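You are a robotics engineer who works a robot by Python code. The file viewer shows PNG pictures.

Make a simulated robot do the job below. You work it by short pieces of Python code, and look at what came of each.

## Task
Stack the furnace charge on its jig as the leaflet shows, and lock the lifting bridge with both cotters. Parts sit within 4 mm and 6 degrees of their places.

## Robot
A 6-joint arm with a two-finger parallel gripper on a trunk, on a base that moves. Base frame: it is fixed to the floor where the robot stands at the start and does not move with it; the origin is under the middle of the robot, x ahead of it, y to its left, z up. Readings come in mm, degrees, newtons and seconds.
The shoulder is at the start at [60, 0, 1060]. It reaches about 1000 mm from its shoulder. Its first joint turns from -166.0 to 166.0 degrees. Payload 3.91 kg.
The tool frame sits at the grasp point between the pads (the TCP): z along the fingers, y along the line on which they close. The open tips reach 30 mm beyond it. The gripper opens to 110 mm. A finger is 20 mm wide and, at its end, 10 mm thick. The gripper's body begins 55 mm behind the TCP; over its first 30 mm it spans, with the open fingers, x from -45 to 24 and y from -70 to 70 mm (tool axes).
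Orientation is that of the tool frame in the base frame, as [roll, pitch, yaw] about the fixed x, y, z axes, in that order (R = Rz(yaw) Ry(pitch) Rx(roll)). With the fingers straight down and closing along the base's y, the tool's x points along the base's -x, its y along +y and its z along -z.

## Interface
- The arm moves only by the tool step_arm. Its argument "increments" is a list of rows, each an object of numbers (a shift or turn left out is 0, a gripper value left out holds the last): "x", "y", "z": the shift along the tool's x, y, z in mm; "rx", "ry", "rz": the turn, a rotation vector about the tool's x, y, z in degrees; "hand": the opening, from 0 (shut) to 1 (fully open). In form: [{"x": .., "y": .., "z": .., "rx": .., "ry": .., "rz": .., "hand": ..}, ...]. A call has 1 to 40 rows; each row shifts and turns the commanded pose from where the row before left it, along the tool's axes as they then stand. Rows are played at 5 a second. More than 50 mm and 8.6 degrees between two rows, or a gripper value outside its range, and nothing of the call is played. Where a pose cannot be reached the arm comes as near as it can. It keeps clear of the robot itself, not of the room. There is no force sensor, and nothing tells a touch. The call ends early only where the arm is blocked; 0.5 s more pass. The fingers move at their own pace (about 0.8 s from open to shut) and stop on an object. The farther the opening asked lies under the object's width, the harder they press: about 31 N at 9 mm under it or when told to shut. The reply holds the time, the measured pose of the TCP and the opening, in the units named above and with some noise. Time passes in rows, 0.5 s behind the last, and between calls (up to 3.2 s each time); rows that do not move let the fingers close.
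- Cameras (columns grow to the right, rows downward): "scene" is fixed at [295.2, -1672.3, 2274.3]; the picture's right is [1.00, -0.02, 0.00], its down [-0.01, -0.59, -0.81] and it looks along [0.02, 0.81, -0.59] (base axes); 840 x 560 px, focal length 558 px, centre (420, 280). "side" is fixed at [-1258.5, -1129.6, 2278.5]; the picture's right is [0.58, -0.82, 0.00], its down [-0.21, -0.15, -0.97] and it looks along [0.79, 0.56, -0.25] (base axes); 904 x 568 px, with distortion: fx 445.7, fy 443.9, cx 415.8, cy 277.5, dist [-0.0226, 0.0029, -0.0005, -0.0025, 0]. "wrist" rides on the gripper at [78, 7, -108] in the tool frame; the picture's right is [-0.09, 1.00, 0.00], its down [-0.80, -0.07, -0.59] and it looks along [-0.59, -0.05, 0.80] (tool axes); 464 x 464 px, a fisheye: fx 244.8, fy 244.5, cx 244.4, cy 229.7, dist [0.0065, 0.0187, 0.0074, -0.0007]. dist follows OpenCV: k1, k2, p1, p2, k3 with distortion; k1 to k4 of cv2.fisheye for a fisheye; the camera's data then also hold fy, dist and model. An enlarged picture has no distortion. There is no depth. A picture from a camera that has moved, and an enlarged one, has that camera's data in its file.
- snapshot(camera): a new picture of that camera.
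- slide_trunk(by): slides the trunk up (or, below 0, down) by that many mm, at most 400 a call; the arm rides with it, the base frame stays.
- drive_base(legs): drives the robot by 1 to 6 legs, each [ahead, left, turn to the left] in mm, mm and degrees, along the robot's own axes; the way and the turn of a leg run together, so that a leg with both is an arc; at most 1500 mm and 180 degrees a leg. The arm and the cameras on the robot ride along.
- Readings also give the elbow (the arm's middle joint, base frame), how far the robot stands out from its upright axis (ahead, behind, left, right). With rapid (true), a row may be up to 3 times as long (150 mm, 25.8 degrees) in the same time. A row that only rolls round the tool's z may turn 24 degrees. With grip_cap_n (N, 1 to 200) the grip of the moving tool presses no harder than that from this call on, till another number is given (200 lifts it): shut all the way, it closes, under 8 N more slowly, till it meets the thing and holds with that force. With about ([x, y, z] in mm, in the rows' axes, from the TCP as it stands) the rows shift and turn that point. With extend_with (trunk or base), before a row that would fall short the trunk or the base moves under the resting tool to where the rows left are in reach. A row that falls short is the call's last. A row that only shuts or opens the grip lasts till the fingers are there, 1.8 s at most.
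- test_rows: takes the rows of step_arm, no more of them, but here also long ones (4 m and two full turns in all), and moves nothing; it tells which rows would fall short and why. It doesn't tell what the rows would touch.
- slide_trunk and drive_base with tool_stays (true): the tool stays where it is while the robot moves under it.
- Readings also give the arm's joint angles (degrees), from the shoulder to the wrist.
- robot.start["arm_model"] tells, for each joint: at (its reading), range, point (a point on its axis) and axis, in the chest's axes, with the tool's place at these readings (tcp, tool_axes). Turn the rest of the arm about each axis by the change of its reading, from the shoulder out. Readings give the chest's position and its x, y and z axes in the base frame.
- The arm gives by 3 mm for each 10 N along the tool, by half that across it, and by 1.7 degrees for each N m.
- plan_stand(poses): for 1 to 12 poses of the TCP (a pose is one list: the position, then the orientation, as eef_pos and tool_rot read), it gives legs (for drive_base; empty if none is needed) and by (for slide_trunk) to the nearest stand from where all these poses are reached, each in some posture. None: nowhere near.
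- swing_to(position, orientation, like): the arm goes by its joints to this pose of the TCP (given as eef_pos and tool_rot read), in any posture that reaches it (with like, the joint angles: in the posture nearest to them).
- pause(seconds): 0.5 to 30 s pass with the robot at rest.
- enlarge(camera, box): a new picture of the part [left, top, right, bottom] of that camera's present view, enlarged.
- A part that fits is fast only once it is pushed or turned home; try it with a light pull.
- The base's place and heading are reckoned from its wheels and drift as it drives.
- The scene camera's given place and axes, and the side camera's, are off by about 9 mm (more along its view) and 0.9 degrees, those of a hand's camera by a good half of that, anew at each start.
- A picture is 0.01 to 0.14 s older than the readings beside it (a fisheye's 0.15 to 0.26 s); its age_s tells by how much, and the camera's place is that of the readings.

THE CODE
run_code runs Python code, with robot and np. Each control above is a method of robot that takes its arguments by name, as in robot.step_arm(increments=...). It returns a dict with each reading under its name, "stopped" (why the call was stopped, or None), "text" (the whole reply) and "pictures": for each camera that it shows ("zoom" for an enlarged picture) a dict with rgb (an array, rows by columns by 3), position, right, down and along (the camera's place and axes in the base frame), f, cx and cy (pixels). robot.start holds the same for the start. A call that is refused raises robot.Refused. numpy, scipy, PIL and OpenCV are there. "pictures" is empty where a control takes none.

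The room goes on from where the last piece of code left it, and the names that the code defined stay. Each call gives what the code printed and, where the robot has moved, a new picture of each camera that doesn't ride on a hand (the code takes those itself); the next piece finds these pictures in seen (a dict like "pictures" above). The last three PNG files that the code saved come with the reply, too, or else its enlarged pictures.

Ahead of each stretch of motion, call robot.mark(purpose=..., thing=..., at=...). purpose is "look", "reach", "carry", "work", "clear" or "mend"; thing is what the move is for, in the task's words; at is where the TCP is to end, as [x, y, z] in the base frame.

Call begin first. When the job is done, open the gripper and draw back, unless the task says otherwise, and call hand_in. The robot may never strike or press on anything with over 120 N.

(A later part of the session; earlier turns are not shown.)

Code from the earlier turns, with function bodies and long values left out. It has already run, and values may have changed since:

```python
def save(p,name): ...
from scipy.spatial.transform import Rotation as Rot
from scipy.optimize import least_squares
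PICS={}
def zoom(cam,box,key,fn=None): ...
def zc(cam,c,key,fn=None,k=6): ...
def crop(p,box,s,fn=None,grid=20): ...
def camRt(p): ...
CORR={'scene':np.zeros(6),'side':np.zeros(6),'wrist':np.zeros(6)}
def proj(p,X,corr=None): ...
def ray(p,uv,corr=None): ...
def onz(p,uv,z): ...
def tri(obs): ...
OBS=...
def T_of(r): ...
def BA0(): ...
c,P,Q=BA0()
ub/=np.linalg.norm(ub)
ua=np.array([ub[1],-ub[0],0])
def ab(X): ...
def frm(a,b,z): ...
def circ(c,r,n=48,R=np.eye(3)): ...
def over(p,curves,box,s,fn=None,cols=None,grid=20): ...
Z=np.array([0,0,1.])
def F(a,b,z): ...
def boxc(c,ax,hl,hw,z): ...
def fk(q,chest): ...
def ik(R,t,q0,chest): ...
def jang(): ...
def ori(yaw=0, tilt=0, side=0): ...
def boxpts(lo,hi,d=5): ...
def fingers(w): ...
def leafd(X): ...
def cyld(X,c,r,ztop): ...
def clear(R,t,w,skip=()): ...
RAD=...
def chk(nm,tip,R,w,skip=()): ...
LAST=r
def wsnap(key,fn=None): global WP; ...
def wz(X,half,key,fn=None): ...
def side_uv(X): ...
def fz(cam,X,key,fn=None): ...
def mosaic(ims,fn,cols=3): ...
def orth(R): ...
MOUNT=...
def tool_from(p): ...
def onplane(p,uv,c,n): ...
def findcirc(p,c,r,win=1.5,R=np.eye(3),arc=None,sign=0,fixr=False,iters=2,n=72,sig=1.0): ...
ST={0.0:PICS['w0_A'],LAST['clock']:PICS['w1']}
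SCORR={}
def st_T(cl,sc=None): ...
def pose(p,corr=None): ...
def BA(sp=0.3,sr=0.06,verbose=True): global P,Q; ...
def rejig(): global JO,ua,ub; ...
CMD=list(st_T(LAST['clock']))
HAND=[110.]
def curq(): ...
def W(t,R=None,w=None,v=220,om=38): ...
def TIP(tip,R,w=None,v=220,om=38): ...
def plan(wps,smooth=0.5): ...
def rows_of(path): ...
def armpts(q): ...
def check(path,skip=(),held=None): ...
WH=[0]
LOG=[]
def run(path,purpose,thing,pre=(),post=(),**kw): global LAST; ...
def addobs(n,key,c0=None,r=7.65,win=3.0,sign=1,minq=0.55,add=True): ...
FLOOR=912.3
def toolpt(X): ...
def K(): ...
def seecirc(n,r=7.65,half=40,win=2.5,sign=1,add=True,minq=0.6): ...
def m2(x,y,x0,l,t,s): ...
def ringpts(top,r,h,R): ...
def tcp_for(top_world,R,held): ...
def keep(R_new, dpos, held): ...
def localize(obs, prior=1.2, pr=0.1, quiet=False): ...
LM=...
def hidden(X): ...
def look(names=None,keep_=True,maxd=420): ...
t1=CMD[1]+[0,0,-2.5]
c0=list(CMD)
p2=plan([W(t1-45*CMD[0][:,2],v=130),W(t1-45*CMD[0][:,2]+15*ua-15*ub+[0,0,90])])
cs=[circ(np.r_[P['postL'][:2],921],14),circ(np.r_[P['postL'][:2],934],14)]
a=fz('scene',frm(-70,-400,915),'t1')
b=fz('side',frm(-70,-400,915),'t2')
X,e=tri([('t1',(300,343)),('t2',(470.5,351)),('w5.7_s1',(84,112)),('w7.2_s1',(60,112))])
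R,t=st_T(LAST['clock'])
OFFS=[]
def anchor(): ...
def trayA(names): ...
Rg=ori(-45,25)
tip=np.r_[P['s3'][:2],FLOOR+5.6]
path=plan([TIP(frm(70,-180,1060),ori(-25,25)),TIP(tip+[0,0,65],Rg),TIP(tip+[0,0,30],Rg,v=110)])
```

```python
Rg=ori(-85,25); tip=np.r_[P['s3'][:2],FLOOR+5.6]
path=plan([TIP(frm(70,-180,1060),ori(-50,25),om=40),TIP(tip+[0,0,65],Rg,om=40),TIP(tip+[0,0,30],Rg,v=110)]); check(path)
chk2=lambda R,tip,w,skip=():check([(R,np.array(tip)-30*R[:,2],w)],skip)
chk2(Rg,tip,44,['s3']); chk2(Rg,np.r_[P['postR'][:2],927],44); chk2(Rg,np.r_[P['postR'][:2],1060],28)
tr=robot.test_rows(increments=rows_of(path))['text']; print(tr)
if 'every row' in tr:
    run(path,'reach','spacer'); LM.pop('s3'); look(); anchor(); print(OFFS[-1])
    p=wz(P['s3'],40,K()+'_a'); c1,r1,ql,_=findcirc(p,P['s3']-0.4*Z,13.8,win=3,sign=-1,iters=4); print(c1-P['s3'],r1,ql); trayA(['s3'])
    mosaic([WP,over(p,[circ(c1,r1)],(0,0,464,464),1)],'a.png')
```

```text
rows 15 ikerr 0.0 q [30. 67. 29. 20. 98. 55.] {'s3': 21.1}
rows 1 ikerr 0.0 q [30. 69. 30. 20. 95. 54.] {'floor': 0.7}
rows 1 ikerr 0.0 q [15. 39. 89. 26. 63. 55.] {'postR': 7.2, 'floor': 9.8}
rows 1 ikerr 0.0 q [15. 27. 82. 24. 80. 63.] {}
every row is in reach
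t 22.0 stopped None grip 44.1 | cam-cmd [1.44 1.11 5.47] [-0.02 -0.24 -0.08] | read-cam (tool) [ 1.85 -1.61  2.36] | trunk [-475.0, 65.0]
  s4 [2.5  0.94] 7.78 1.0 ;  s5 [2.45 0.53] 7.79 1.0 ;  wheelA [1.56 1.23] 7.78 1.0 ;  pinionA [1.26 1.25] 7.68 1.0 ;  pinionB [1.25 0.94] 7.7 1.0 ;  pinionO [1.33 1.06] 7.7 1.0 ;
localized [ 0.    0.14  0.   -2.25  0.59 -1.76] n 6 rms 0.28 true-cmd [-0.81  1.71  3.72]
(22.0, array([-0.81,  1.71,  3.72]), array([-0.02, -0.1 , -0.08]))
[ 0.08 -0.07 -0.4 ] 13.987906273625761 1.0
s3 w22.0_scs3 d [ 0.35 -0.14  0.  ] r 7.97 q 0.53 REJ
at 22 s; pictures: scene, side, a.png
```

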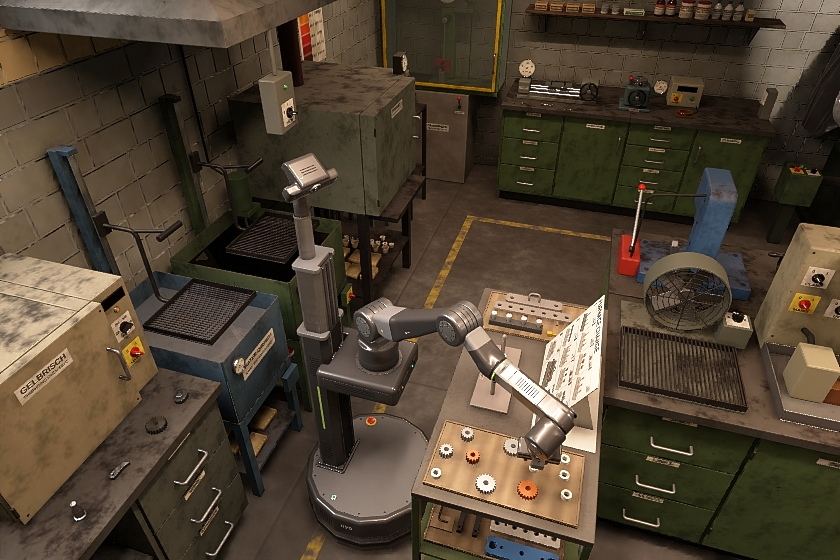

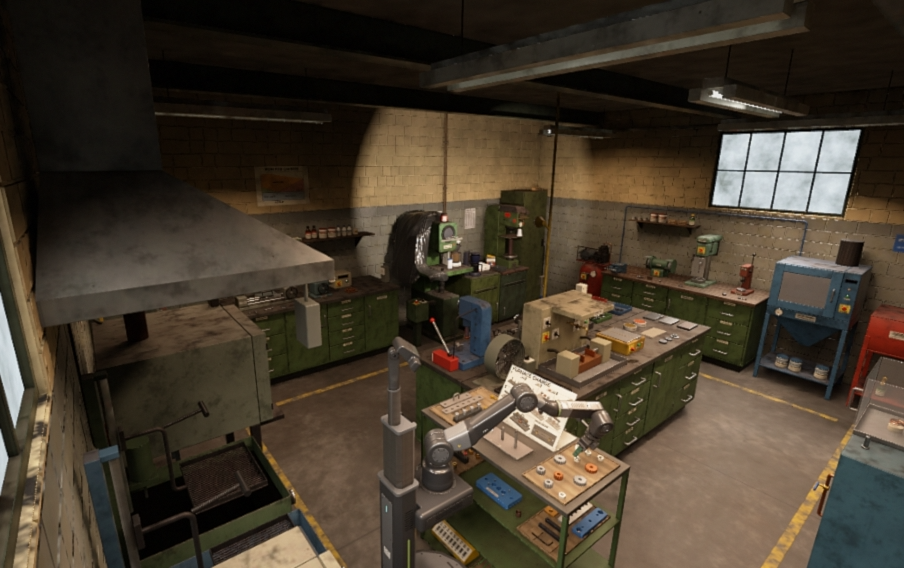

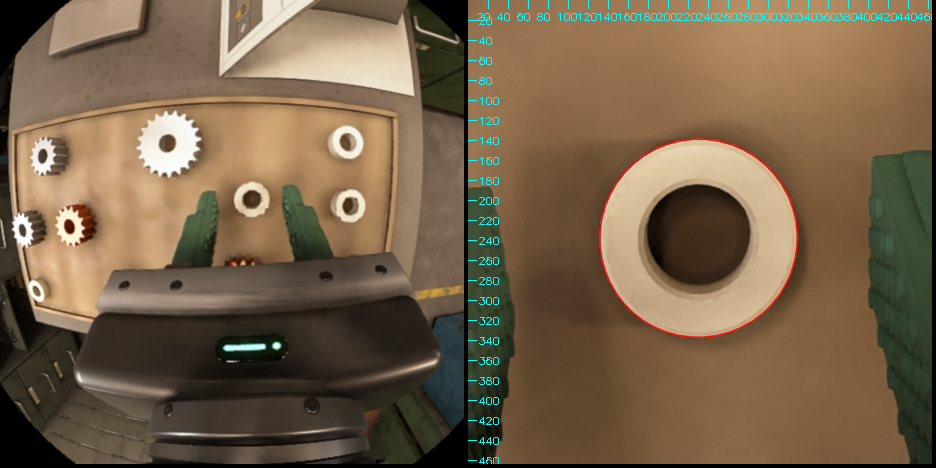

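```python
FLOOR=P['s1'][2]-13
def descend_close(tip,Rg,wclose,thing,mid=12,skip=()):
    path=plan([TIP(np.array(tip)+[0,0,mid],Rg,v=70),TIP(tip,Rg,v=45)],0.3); check(path,skip)
    WH[0]=0
    return run(path,'reach',thing,post=[{'z':0.},{'hand':wclose/110}])
tip=np.r_[P['s3'][:2],FLOOR+5.5]
descend_close(tip,Rg,19,'spacer',skip=['s3']); look(['s4','s5','wheelA','pinionA','pinionO']); anchor(); print(OFFS[-1])
p=wz(P['s3'],40,K()+'_a'); c1,r1,ql,_=findcirc(p,P['s3']-0.4*Z,14,win=1.5,sign=-1,iters=3,arc=None); print(c1-P['s3'],r1,ql,toolpt(c1))
mosaic([WP,over(p,[circ(c1,r1)],(0,0,464,464),1)],'a.png')
```

```text
rows 5 ikerr 0.0 q [30. 69. 30. 20. 95. 54.] {'floor': 0.2}
t 23.9 stopped None grip 26.7 | cam-cmd [ 0.21 -0.86 -0.56] [-0.01 -0.1  -0.11] | read-cam (tool) [ 1.27 -0.09  0.25] | trunk [-475.0, 65.0]
  s4 [ 0.63 -0.04] 7.74 1.0 ;  s5 [ 0.65 -0.13] 7.74 1.0 ;  wheelA [0.5  0.06] 7.74 1.0 ;  pinionO [0.68 0.04] 7.67 1.0 ;
localized [ 0.    0.05  0.02 -0.41  0.64  0.04] n 4 rms 0.23 true-cmd [-0.21 -0.22 -0.52]
(23.9, array([-0.21, -0.22, -0.52]), array([-0.  , -0.05, -0.09]))
[-0.18 -0.01 -0.4 ] 13.979226825426155 0.8 [ 3.4  -0.06 23.18]
at 24 s; pictures: scene, side, a.png
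```

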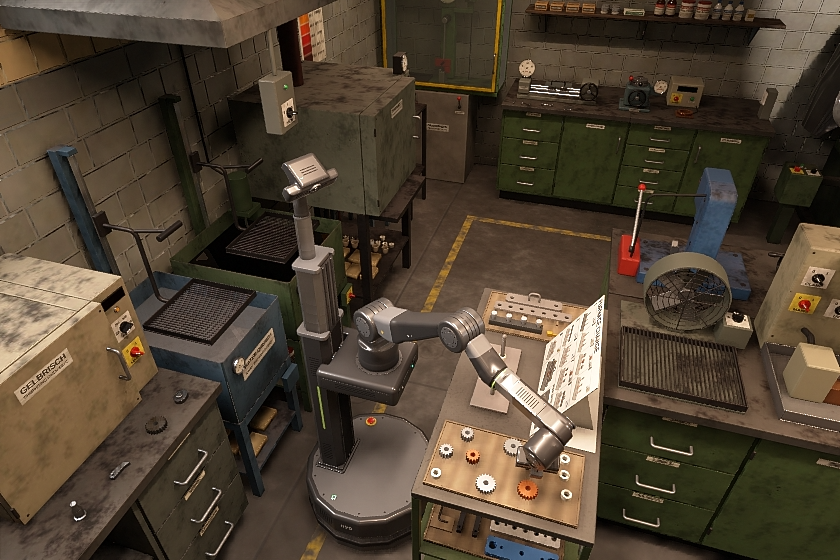

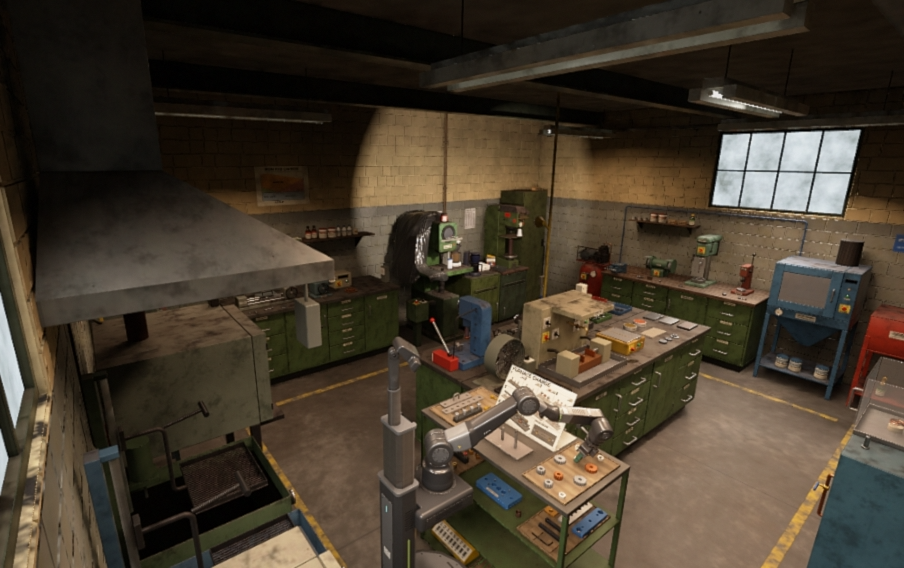

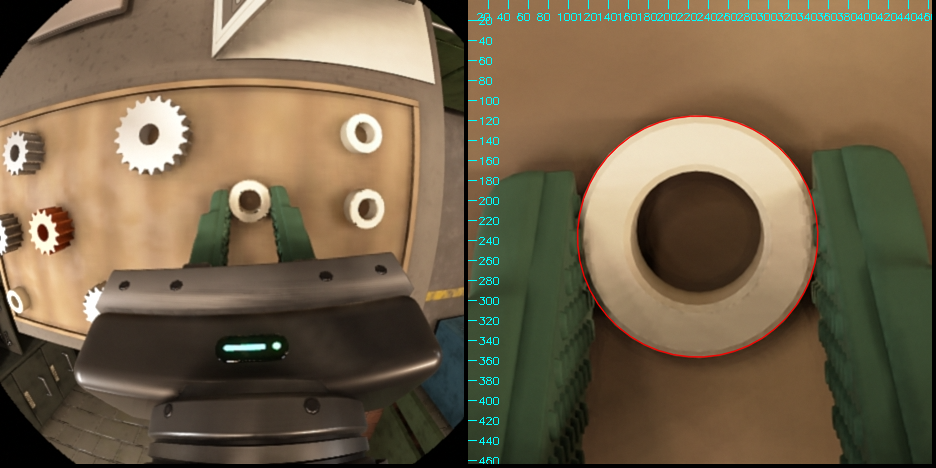

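```python
def grab(n,top,r,h):
    R,t=st_T(LAST['clock']); global HELD
    HELD=dict(n=n,top=R.T@(np.asarray(top)-t),R=R.T,r=r,h=h); RAD.pop(n,None); LM.pop(n,None); WH[0]=LAST['grip_width']; print('held',HELD['top'])
def carry_to(post,Rp,thing,via=(),lift=45,gap=13,Rv=None,up=22):
    hov=P[post]+[0,0,gap+HELD['h']]; ht=HELD['top']
    wp=[W(CMD[1]+[0,0,lift],v=130)]+[W(tcp_for(v_,Rp if Rv is None else Rv,ht),Rp if Rv is None else Rv) for v_ in via]+[W(tcp_for(hov+[0,0,up],Rp,ht),Rp),W(tcp_for(hov,Rp,ht),v=70)]
    path=plan(wp); check(path,[],ringpts(ht,HELD['r'],HELD['h'],HELD['R'])); return path
def measure_on(post,rr=14.0,sign=-1,dz=-0.4,arc=None,show=True,half=50,win=1.5):
    R,t=st_T(LAST['clock']); top=R@HELD['top']+t; Rw=R@HELD['R']
    p=wz(top-5*Z,half,K()+'_h')
    c1,r1,ql,_=findcirc(p,top+dz*Z,rr,win=win,sign=sign,iters=3,arc=arc); c1=c1-dz*Z
    print('held moved in grip',c1-top,'r',round(r1,2),'q',round(ql,2),'tilt',np.degrees(np.cross(Z,Rw[:,2]))[:2]); print('need',P[post]-c1)
    if show:
        a=fz('scene',P[post],K()+'_sc'); b=fz('side',P[post],K()+'_sd')
        cs=[circ(c1,HELD['r']),circ(c1,7.65),circ(c1-HELD['h']*Z,HELD['r']),circ(c1-HELD['h']*Z,7.65),circ(P[post],3.6),circ(P[post]-5*Z,7)]; cols=[(255,0,0)]*4+[(0,255,0)]*2
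        mosaic([WP,over(p,cs,(0,0,464,464),1.5,cols=cols,grid=0),over(a,cs,(340,180,500,340),4,cols=cols),over(b,cs,(370,190,530,350),4,cols=cols)],'a.png',2)
    return c1
grab('s3',c1+0.4*Z,14,13)
path=carry_to('postR',ori(-85,25),'spacer',via=[frm(60,-190,1075)])
run(path,'carry','spacer'); look(); anchor(); print(OFFS[-1]); c1=measure_on('postR')
```

```text
held [ 3.57 -0.06 22.82]
rows 13 ikerr 0.0 q [15. 28. 84. 24. 78. 62.] {'floor': 5.3, 'h_postR': 14.7, 'postR': 16.5}
t 27.1 stopped None grip 26.5 | cam-cmd [ 4.85 -0.97  1.68] [-0.03 -0.24 -0.13] | read-cam (tool) [ 2.98 -1.92  2.23] | trunk [-475.0, 65.0]
  postR [-0.47  0.09] 4.05 0.48 REJ;  postM [0.76 0.19] 4.18 0.94 ;
localized [-0.    0.01  0.01 -1.19  1.83 -0.44] n 1 rms 0.1 true-cmd [3.66 0.86 1.24]
(27.1, array([3.66, 0.86, 1.24]), array([-0.03, -0.23, -0.12]))
held moved in grip [0.13 0.46 0.  ] r 13.56 q 0.73 tilt [-0.03 -0.17]
need [ -3.89  -1.3  -27.24]
at 27 s; pictures: scene, side, a.png
```

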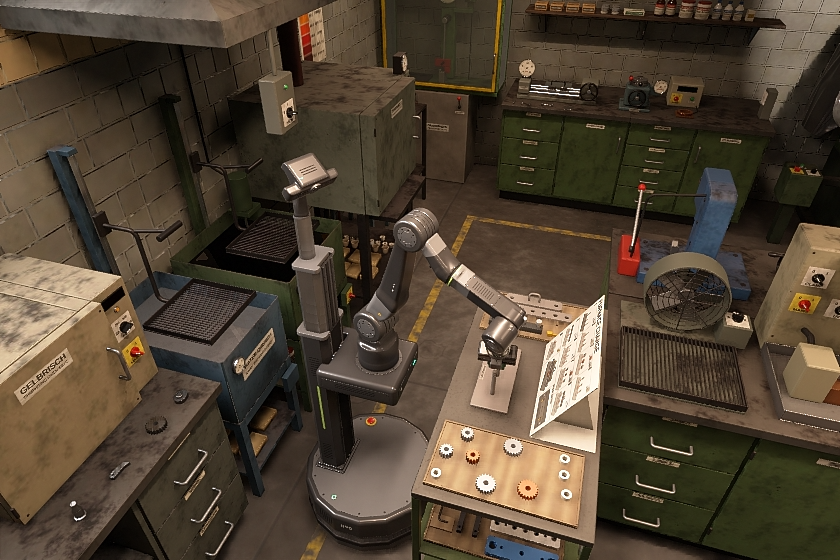

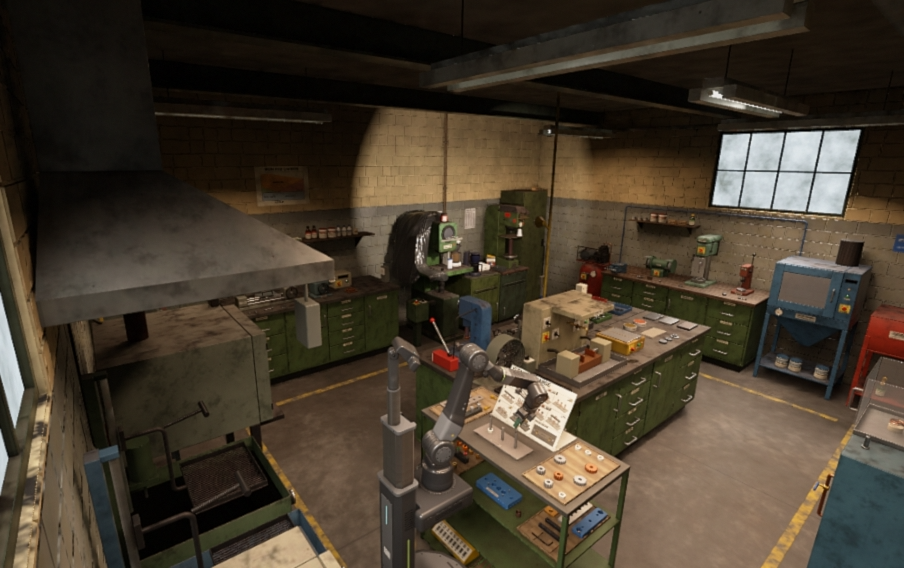

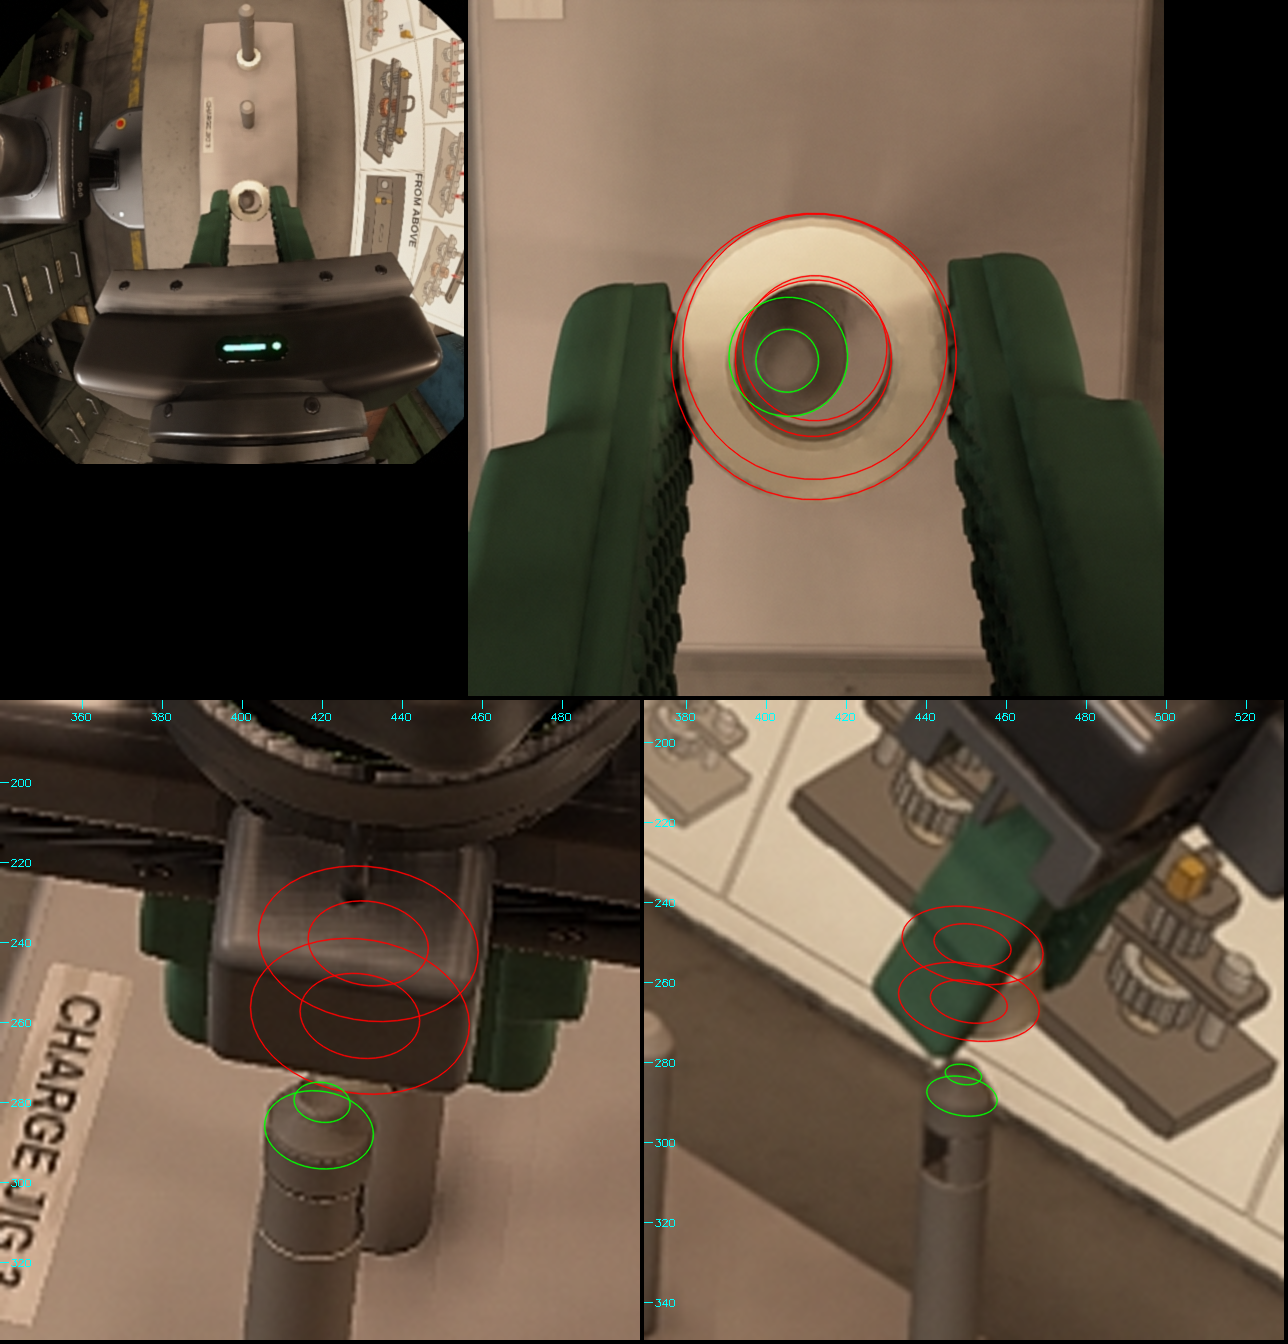

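```python
PLATE=921.0
def heldtop():
    R,t=st_T(LAST['clock']); return R@HELD['top']+t
def insert(post,ztop,thing,c=None,extra=0.3,dxy=None):
    c=heldtop() if c is None else c
    d=np.r_[(P[post]-c)[:2],0] if dxy is None else np.r_[dxy,0]; gap=c[2]-HELD['h']-P[post][2]; dz=ztop-c[2]-extra; t=CMD[1]
    print('shift',d,'gap',round(gap,1),'dz',round(dz,1))
    wp=[W(t+d-Z*max(gap-6,1),v=25),W(t+d-Z*min(gap+12,-dz-2),v=40)]
    if -dz>gap+28: wp.append(W(t+d+Z*(dz+8),v=90))
    wp.append(W(t+d+Z*dz,v=35)); path=plan(wp,0.3); check(path)
    return run(path,'carry',thing)
def seatview(post,zs,r=14,fn='a.png'):
    X=np.r_[P[post][:2],np.mean(zs)+15]; a=fz('scene',X,K()+'_sc'); b=fz('side',X,K()+'_sd')
    cs=[circ(np.r_[P[post][:2],z],r) for z in zs]+[circ(P[post],3.6),circ(P[post]-5*Z,7)]; cols=[(255,0,0)]*len(zs)+[(0,255,0)]*2
    mosaic([WP,over(a,cs,(330,140,510,350),3,cols=cols),over(b,cs,(360,170,540,350),3.5,cols=cols)],fn,3)
insert('postR',PLATE+13,'spacer'); look(['postM','postL']); anchor(); print(OFFS[-1],heldtop()); seatview('postR',[PLATE,PLATE+13])
```

```text
shift [-3.76 -0.84  0.  ] gap 14.2 dz -118.9
rows 12 ikerr 0.0 q [15. 39. 89. 26. 63. 55.] {'postR': 6.3, 'floor': 8.4}
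t 30.0 stopped None grip 26.5 | cam-cmd [-0.26  0.21 -0.77] [-0.29 -0.13 -0.01] | read-cam (tool) [ 1.95 -1.09  0.56] | trunk [-475.0, 65.0]
  postM [0.04 0.73] 4.19 0.67 REJ;
localized [ 0.    0.    0.   -0.29  1.1   0.15] n 0 rms 0 true-cmd [-0.55  1.31 -0.61]
(30.0, array([-0.55,  1.31, -0.61]), array([-0.29, -0.13, -0.01])) [ 561.01 -444.47  933.02]
at 30 s; pictures: scene, side, a.png
```

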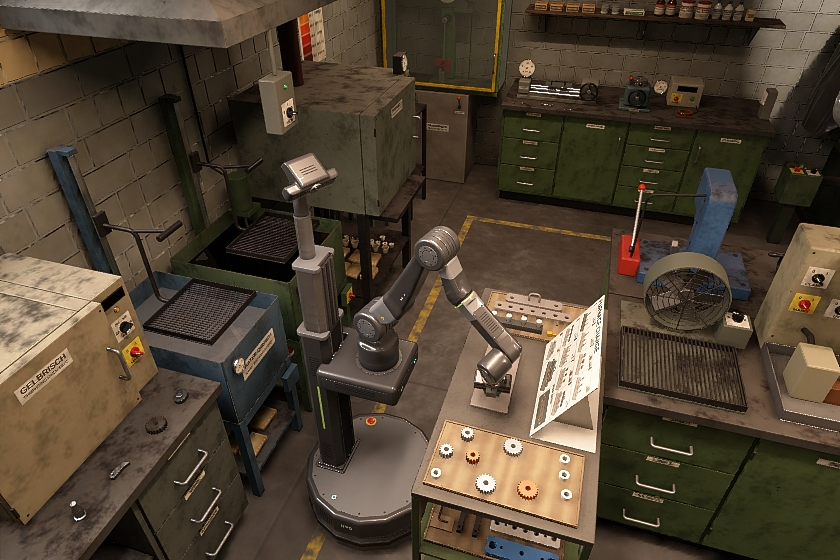

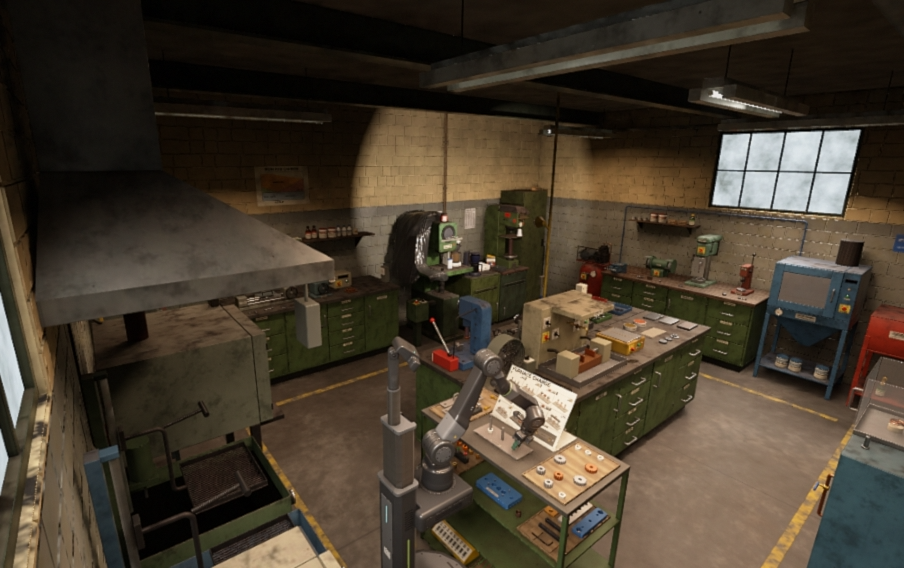

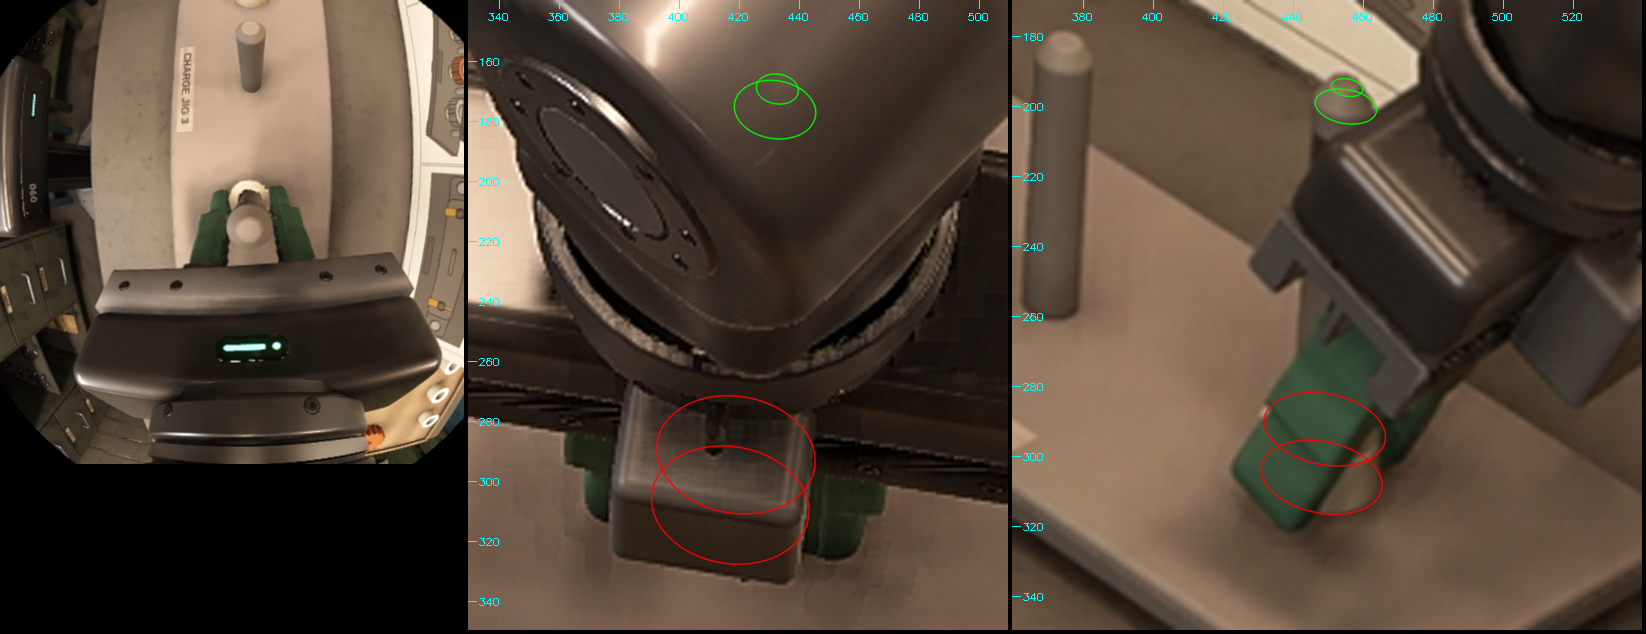

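```python
def release(wopen,wps,thing,smooth=0.5,go=True):
    h=HAND[0]; HAND[0]=wopen; WH[0]=0; path=plan(wps,smooth); check(path)
    if not go: HAND[0]=h; return
    return run(path,'clear',thing,pre=[{'hand':wopen/110}])
t1=CMD[1].copy()
release(44,[W(t1-50*CMD[0][:,2],v=130),TIP(frm(-20,-175,1020),ori(-70,18))],'spacer')
seatview('postR',[PLATE,PLATE+13])
bias=np.mean([l[2].T@(l[5]-l[3]) for l in LOG],0); print('bias',bias,np.std([l[2].T@(l[5]-l[3]) for l in LOG],0))
look(); 
old=st_T(LAST['clock'])[1]
MOUNT[1]=MOUNT[1]-bias; CORR['wrist'][3:]+=MOUNT[0].T@bias
BA(sp=0.9,sr=0.1); rejig(); print('station moved',st_T(LAST['clock'])[1]-old)
for n in ['postL','postM','postR','s1','wheelA','pin1','h1']: print(n,P[n],ab(P[n]))
anchor()
```

```text
rows 7 ikerr 0.0 q [22. 32. 82. 14. 78. 44.] {'postR': 8.4, 'floor': 12.4}
t 32.2 stopped None grip 43.5 | cam-cmd [-0.71 -3.48 -0.88] [ 0.04  0.09 -0.15] | read-cam (tool) [ 1.9  -3.04  0.99] | trunk [-475.0, 65.0]
bias [ 1.6  -0.75  0.61] [0.8  1.2  0.99]
  postR [-0.8  -0.65] 3.75 0.92 ;
localized [ 0.   -0.   -0.   -0.79  1.63 -0.03] n 1 rms 0.05 true-cmd [-1.51 -1.86 -0.91]
cost 52.9 dof 275
scene [-0.35 -0.01 -0.14  3.94 -2.01  1.55]
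side [ 0.16  0.19 -0.02 -6.35  6.81  0.88]
wrist [-0.08  0.07  0.12 -3.75 -0.63 -9.45]
st 0.0 [-0.02 -0.04 -0.08  4.3   1.46  0.5 ]
st 2.1 [ 0.06 -0.11  0.04  2.22  0.46  0.05]
st 5.7 [-0.1  -0.02 -0.03  1.37 -0.25 -0.2 ]
st 7.2 [ 0.08  0.07 -0.04  1.45  1.38  1.13]
st 12.6 [ 0.03  0.08  0.05 -0.26 -0.2   0.28]
st 17.9 [ 0.05 -0.   -0.03 -0.02  0.2  -1.4 ]
st 22.0 [-0.01  0.08  0.01 -2.1  -0.95 -1.42]
st 23.9 [-0.   -0.01  0.01 -0.26 -0.92  0.4 ]
st 27.1 [ 0.    0.01  0.02 -1.31  0.09 -0.03]
st 32.2 [ 0.    0.    0.01 -0.31  0.21 -0.02]
  big sd_jig leafBR [0.71 2.13]
  big w0_J postM [-1.43  0.5 ]
  big w0_A wheelO [-0.78 -1.3 ]
  big sc_g2 gPp [0.01 2.29]
  big sc_g2 gPm [0.21 2.  ]
  big sc_g1 fMo [-2.9  -0.81]
  big w7.2_sd gMp [-0.79 -1.38]
jig [ 588.18 -364.92    0.  ] -18.541374365837456 170.2423600657353
station moved [-0.3   0.28 -0.08]
postL [ 615.25 -284.21 1025.4 ] [   0.     85.12 1025.4 ]
postM [ 588.31 -364.83  991.58] [  0.09   0.12 991.58]
postR [ 561.11 -445.62 1025.48] [   0.    -85.12 1025.48]
s1 [ 367.21 -736.25  925.22] [ -91.42 -422.33  925.22]
wheelA [ 595.16 -654.35  927.98] [  98.66 -272.19  927.98]
pin1 [610.64 -87.82 959.55] [-66.82 269.86 959.55]
h1 [645.58  -0.18 927.22] [-61.56 364.06 927.22]
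at 32 s; pictures: scene, side, a.png
```

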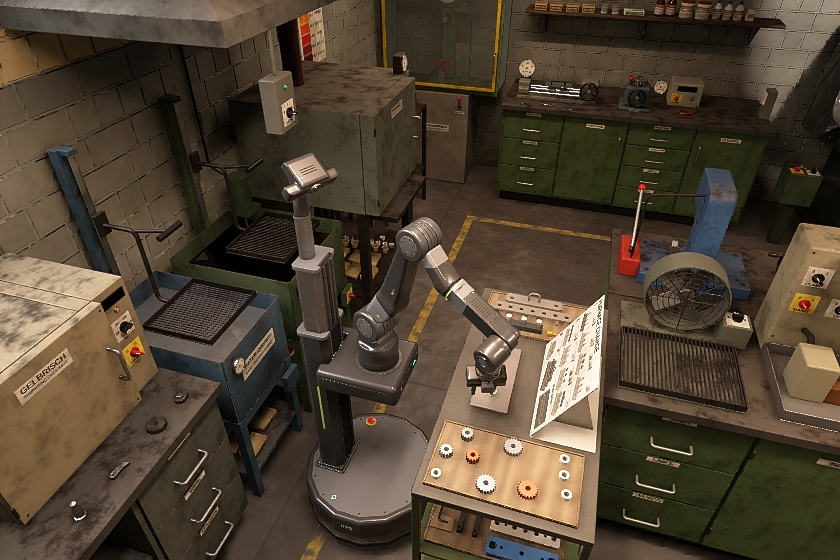

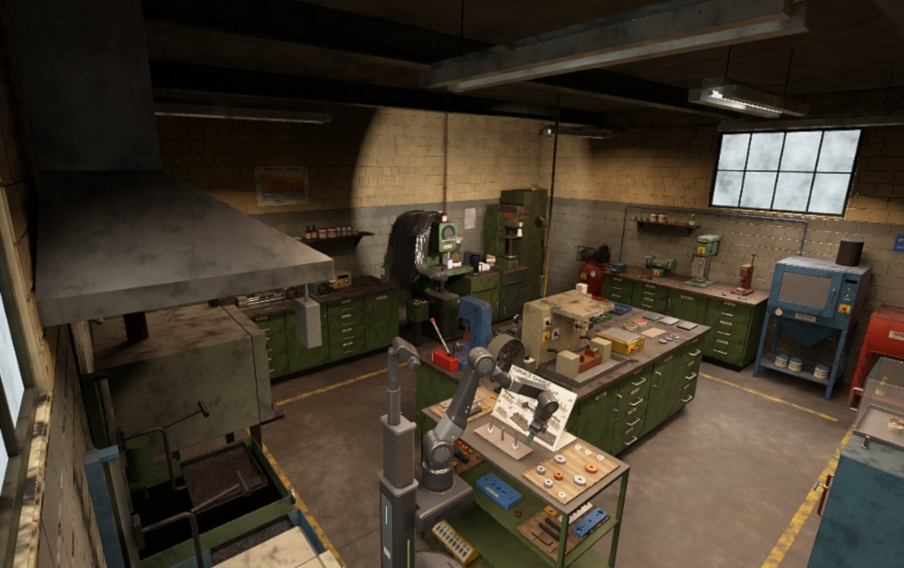

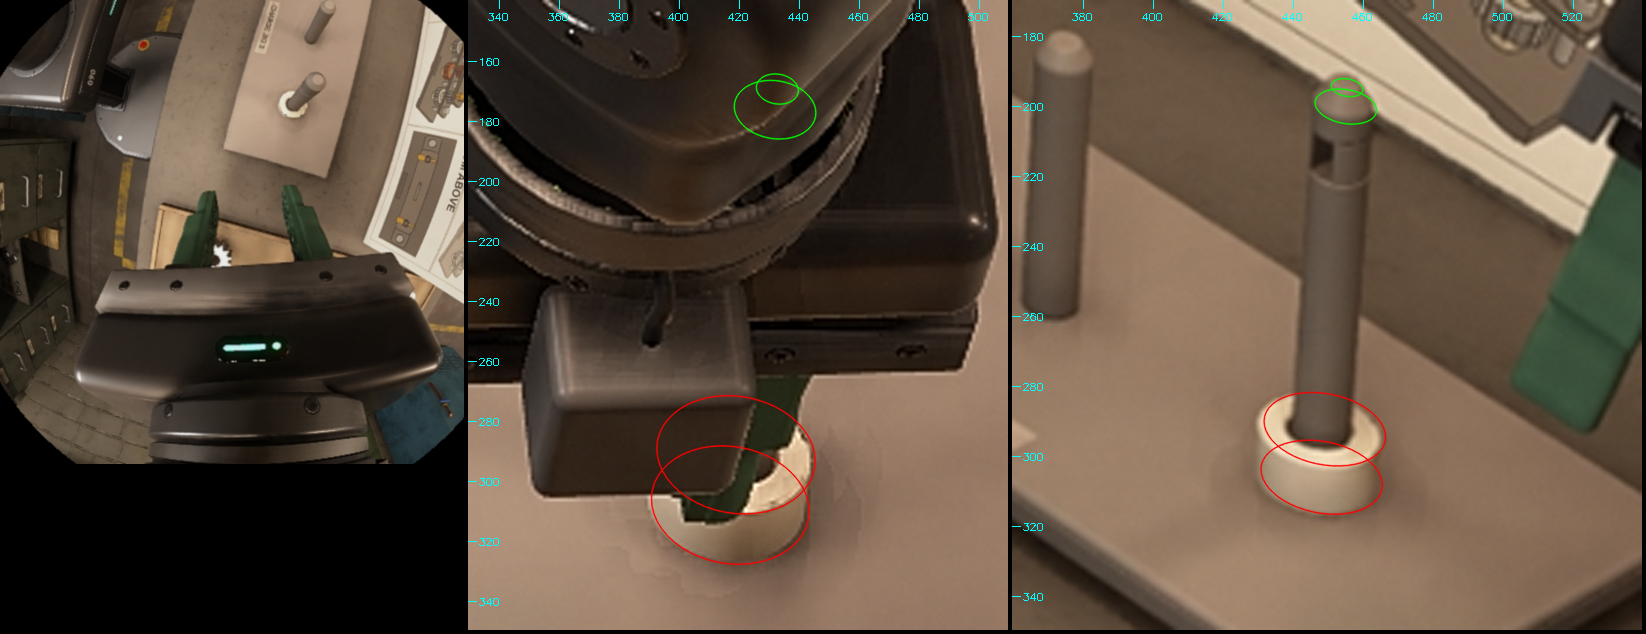

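```python
def reach(n,tip,Rg,w,thing,via=(),hover=30,up=30):
    tip=np.array(tip,float)
    path=plan(list(via)+[TIP(tip+[0,0,hover+up],Rg,w),TIP(tip+[0,0,hover],Rg,v=90)]); check(path)
    tr=robot.test_rows(increments=rows_of(path))['text']
    if 'every row' not in tr: print(tr); return False
    run(path,'reach',thing); return True
def verify(n,rr=7.65,sign=1,dz=0,half=45,r_out=None,arc=None):
    lm=LM.pop(n,None); look(); anchor(); print('offs',OFFS[-1][1:])
    p=wz(P[n],half,K()+'_t'); c1,r1,ql,_=findcirc(p,P[n]+dz*Z,rr,win=3,sign=sign,iters=4,arc=arc); c1=c1-dz*Z; print(n,'off by',c1-P[n],'r',round(r1,2),'q',round(ql,2))
    mosaic([WP,over(p,[circ(c1,r1),circ(P[n],r_out or RAD[n])],(0,0,464,464),1,grid=0)],'a.png'); return c1
FLOOR=P['s1'][2]-13
Rg=ori(-35,0); tip=np.r_[P['s1'][:2],FLOOR+5.0]
if reach('s1',tip,Rg,42,'spacer'): c1=verify('s1')
```

```text
rows 10 ikerr 0.0 q [ 44.  42.  79.   0.  58. -10.] {'s1': 23.1}
t 34.8 stopped None grip 41.8 | cam-cmd [ 0.46  0.71 -0.81] [ 0.08 -0.15  0.09] | read-cam (tool) [ 0.08  0.98 -1.69] | trunk [-475.0, 65.0]
  pinionA [ 1.16 -0.07] 7.75 1.0 ;  pinionB [ 1.03 -0.09] 7.75 1.0 ;  pinionO [ 1.07 -0.18] 7.73 1.0 ;
localized [-0.    0.    0.03 -0.48  0.42  0.62] n 3 rms 0.12 true-cmd [-0.03  1.12 -0.19]
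offs (array([-0.03,  1.12, -0.19]), array([ 0.08, -0.15,  0.12]))
s1 off by [0.04 0.09 0.  ] r 7.71 q 0.98
at 35 s; pictures: scene, side, a.png
```

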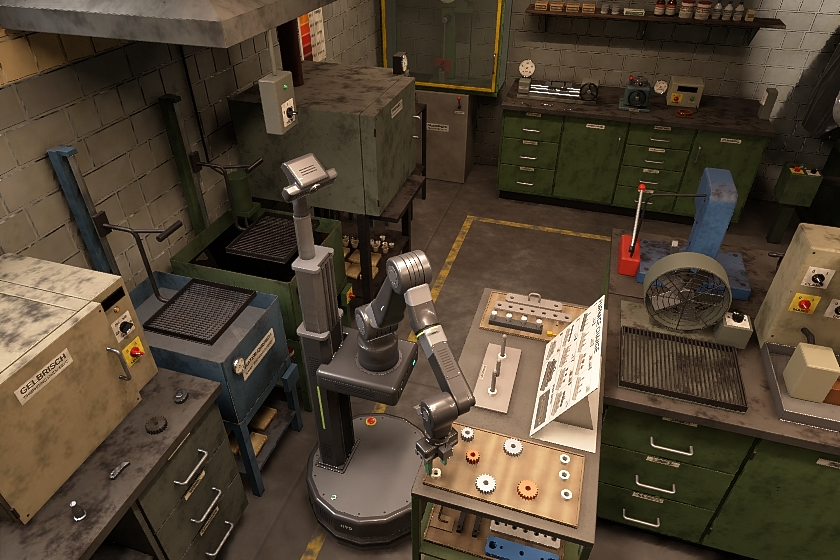

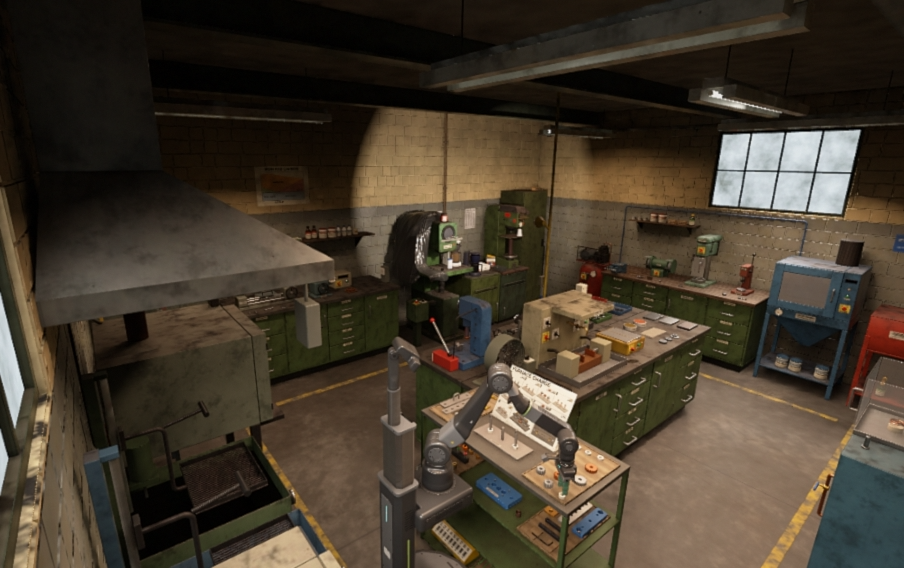

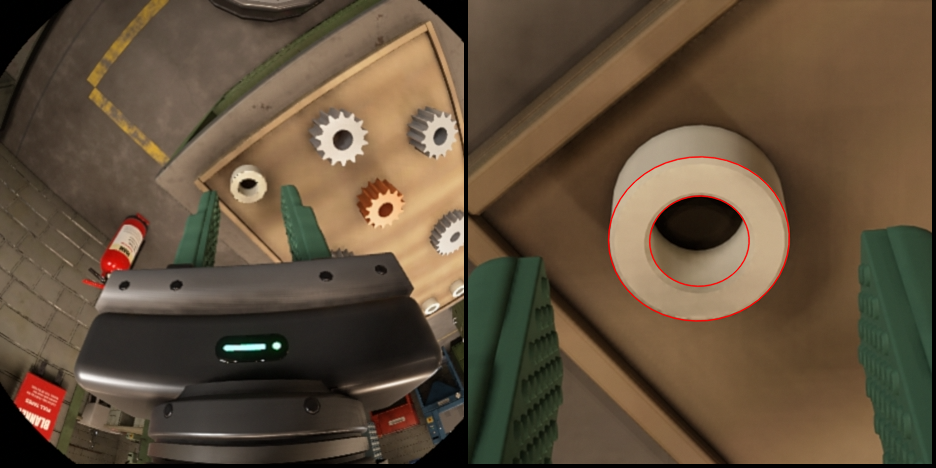

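```python
def pick(n,tip,Rg,wclose,thing,r,h,rr=7.7,sign=1,dz=0,arc=None,wexp=None):
    descend_close(tip,Rg,wclose,thing,skip=[n]); look(); anchor(); print('offs',OFFS[-1][1:])
    p=wz(P[n],50,K()+'_t'); c1,r1,ql,_=findcirc(p,P[n]+dz*Z,rr,win=2,sign=sign,iters=4,arc=arc); c1=c1-dz*Z; print(n,'off by',c1-P[n],'r',round(r1,2),'q',round(ql,2))
    mosaic([WP,over(p,[circ(c1,r1),circ(c1,r)],(0,0,464,464),1,grid=0)],'b.png')
    ok=ql>0.6 and abs(r1-rr)<0.3 and abs(LAST['grip_width']-(wexp or 2*r-1.5))<2
    if ok: grab(n,c1,r,h)
    else: print('PICK NOT CONFIRMED')
    return ok
if pick('s1',tip,Rg,19,'spacer',14,13):
    path=carry_to('postM',ori(0,0),'spacer',via=[frm(-40,-120,1062)],Rv=ori(-8,0))
    run(path,'carry','spacer'); look(); anchor(); print(OFFS[-1]); c1=measure_on('postM',rr=7.7,sign=1,dz=0)
```

```text
rows 4 ikerr 0.0 q [ 44.  45.  81.   0.  55. -10.] {'floor': 4.2, 'pinionB': 24.6}
t 36.6 stopped None grip 26.5 | cam-cmd [0.37 0.31 0.56] [0.18 0.   0.1 ] | read-cam (tool) [-0.28 -1.06 -1.12] | trunk [-475.0, 65.0]
  pinionB [-0.38 -0.66] 7.72 1.0 ;  pinionO [-0.82 -0.57] 7.68 1.0 ;
localized [ 0.   -0.02  0.01 -0.27  0.21  1.12] n 2 rms 0.14 true-cmd [0.1  0.52 1.68]
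offs (array([0.1 , 0.52, 1.68]), array([ 0.19, -0.01,  0.12]))
s1 off by [0.38 0.1  0.  ] r 7.73 q 0.89
held [-0.56 -0.08 23.68]
rows 16 ikerr 0.0 q [-10.  25.  96.  -0.  59.   9.] {'floor': 11.5, 'h_postM': 14.7, 'h_postR': 18.8, 'postR': 18.7, 'postM': 20.6}
t 40.7 stopped None grip 26.5 | cam-cmd [ 0.32 -1.16 -0.84] [ 0.04 -0.04  0.01] | read-cam (tool) [-1.46  0.64 -1.68] | trunk [-475.0, 65.0]
  postL [-0.49 -0.64] 3.63 0.79 ;  postR [-0.29 -0.13] 3.78 0.92 ;  postM [-1.4  0.4] 4.88 0.6 REJ;  wheelA [-0.82  0.47] 7.64 0.97 ;  pinionA [-0.16  0.53] 7.65 1.0 ;
localized [-0.03 -0.01  0.03  0.94  0.54  1.29] n 4 rms 0.41 true-cmd [ 1.26 -0.62  0.44]
(40.7, array([ 1.26, -0.62,  0.44]), array([ 0.01, -0.05,  0.04]))
held moved in grip [ 0.32 -0.54  0.  ] r 8.38 q 0.89 tilt [-0.15 -0.14]
need [ -1.6    1.16 -26.45]
at 41 s; pictures: scene, side, b.png, a.png
```

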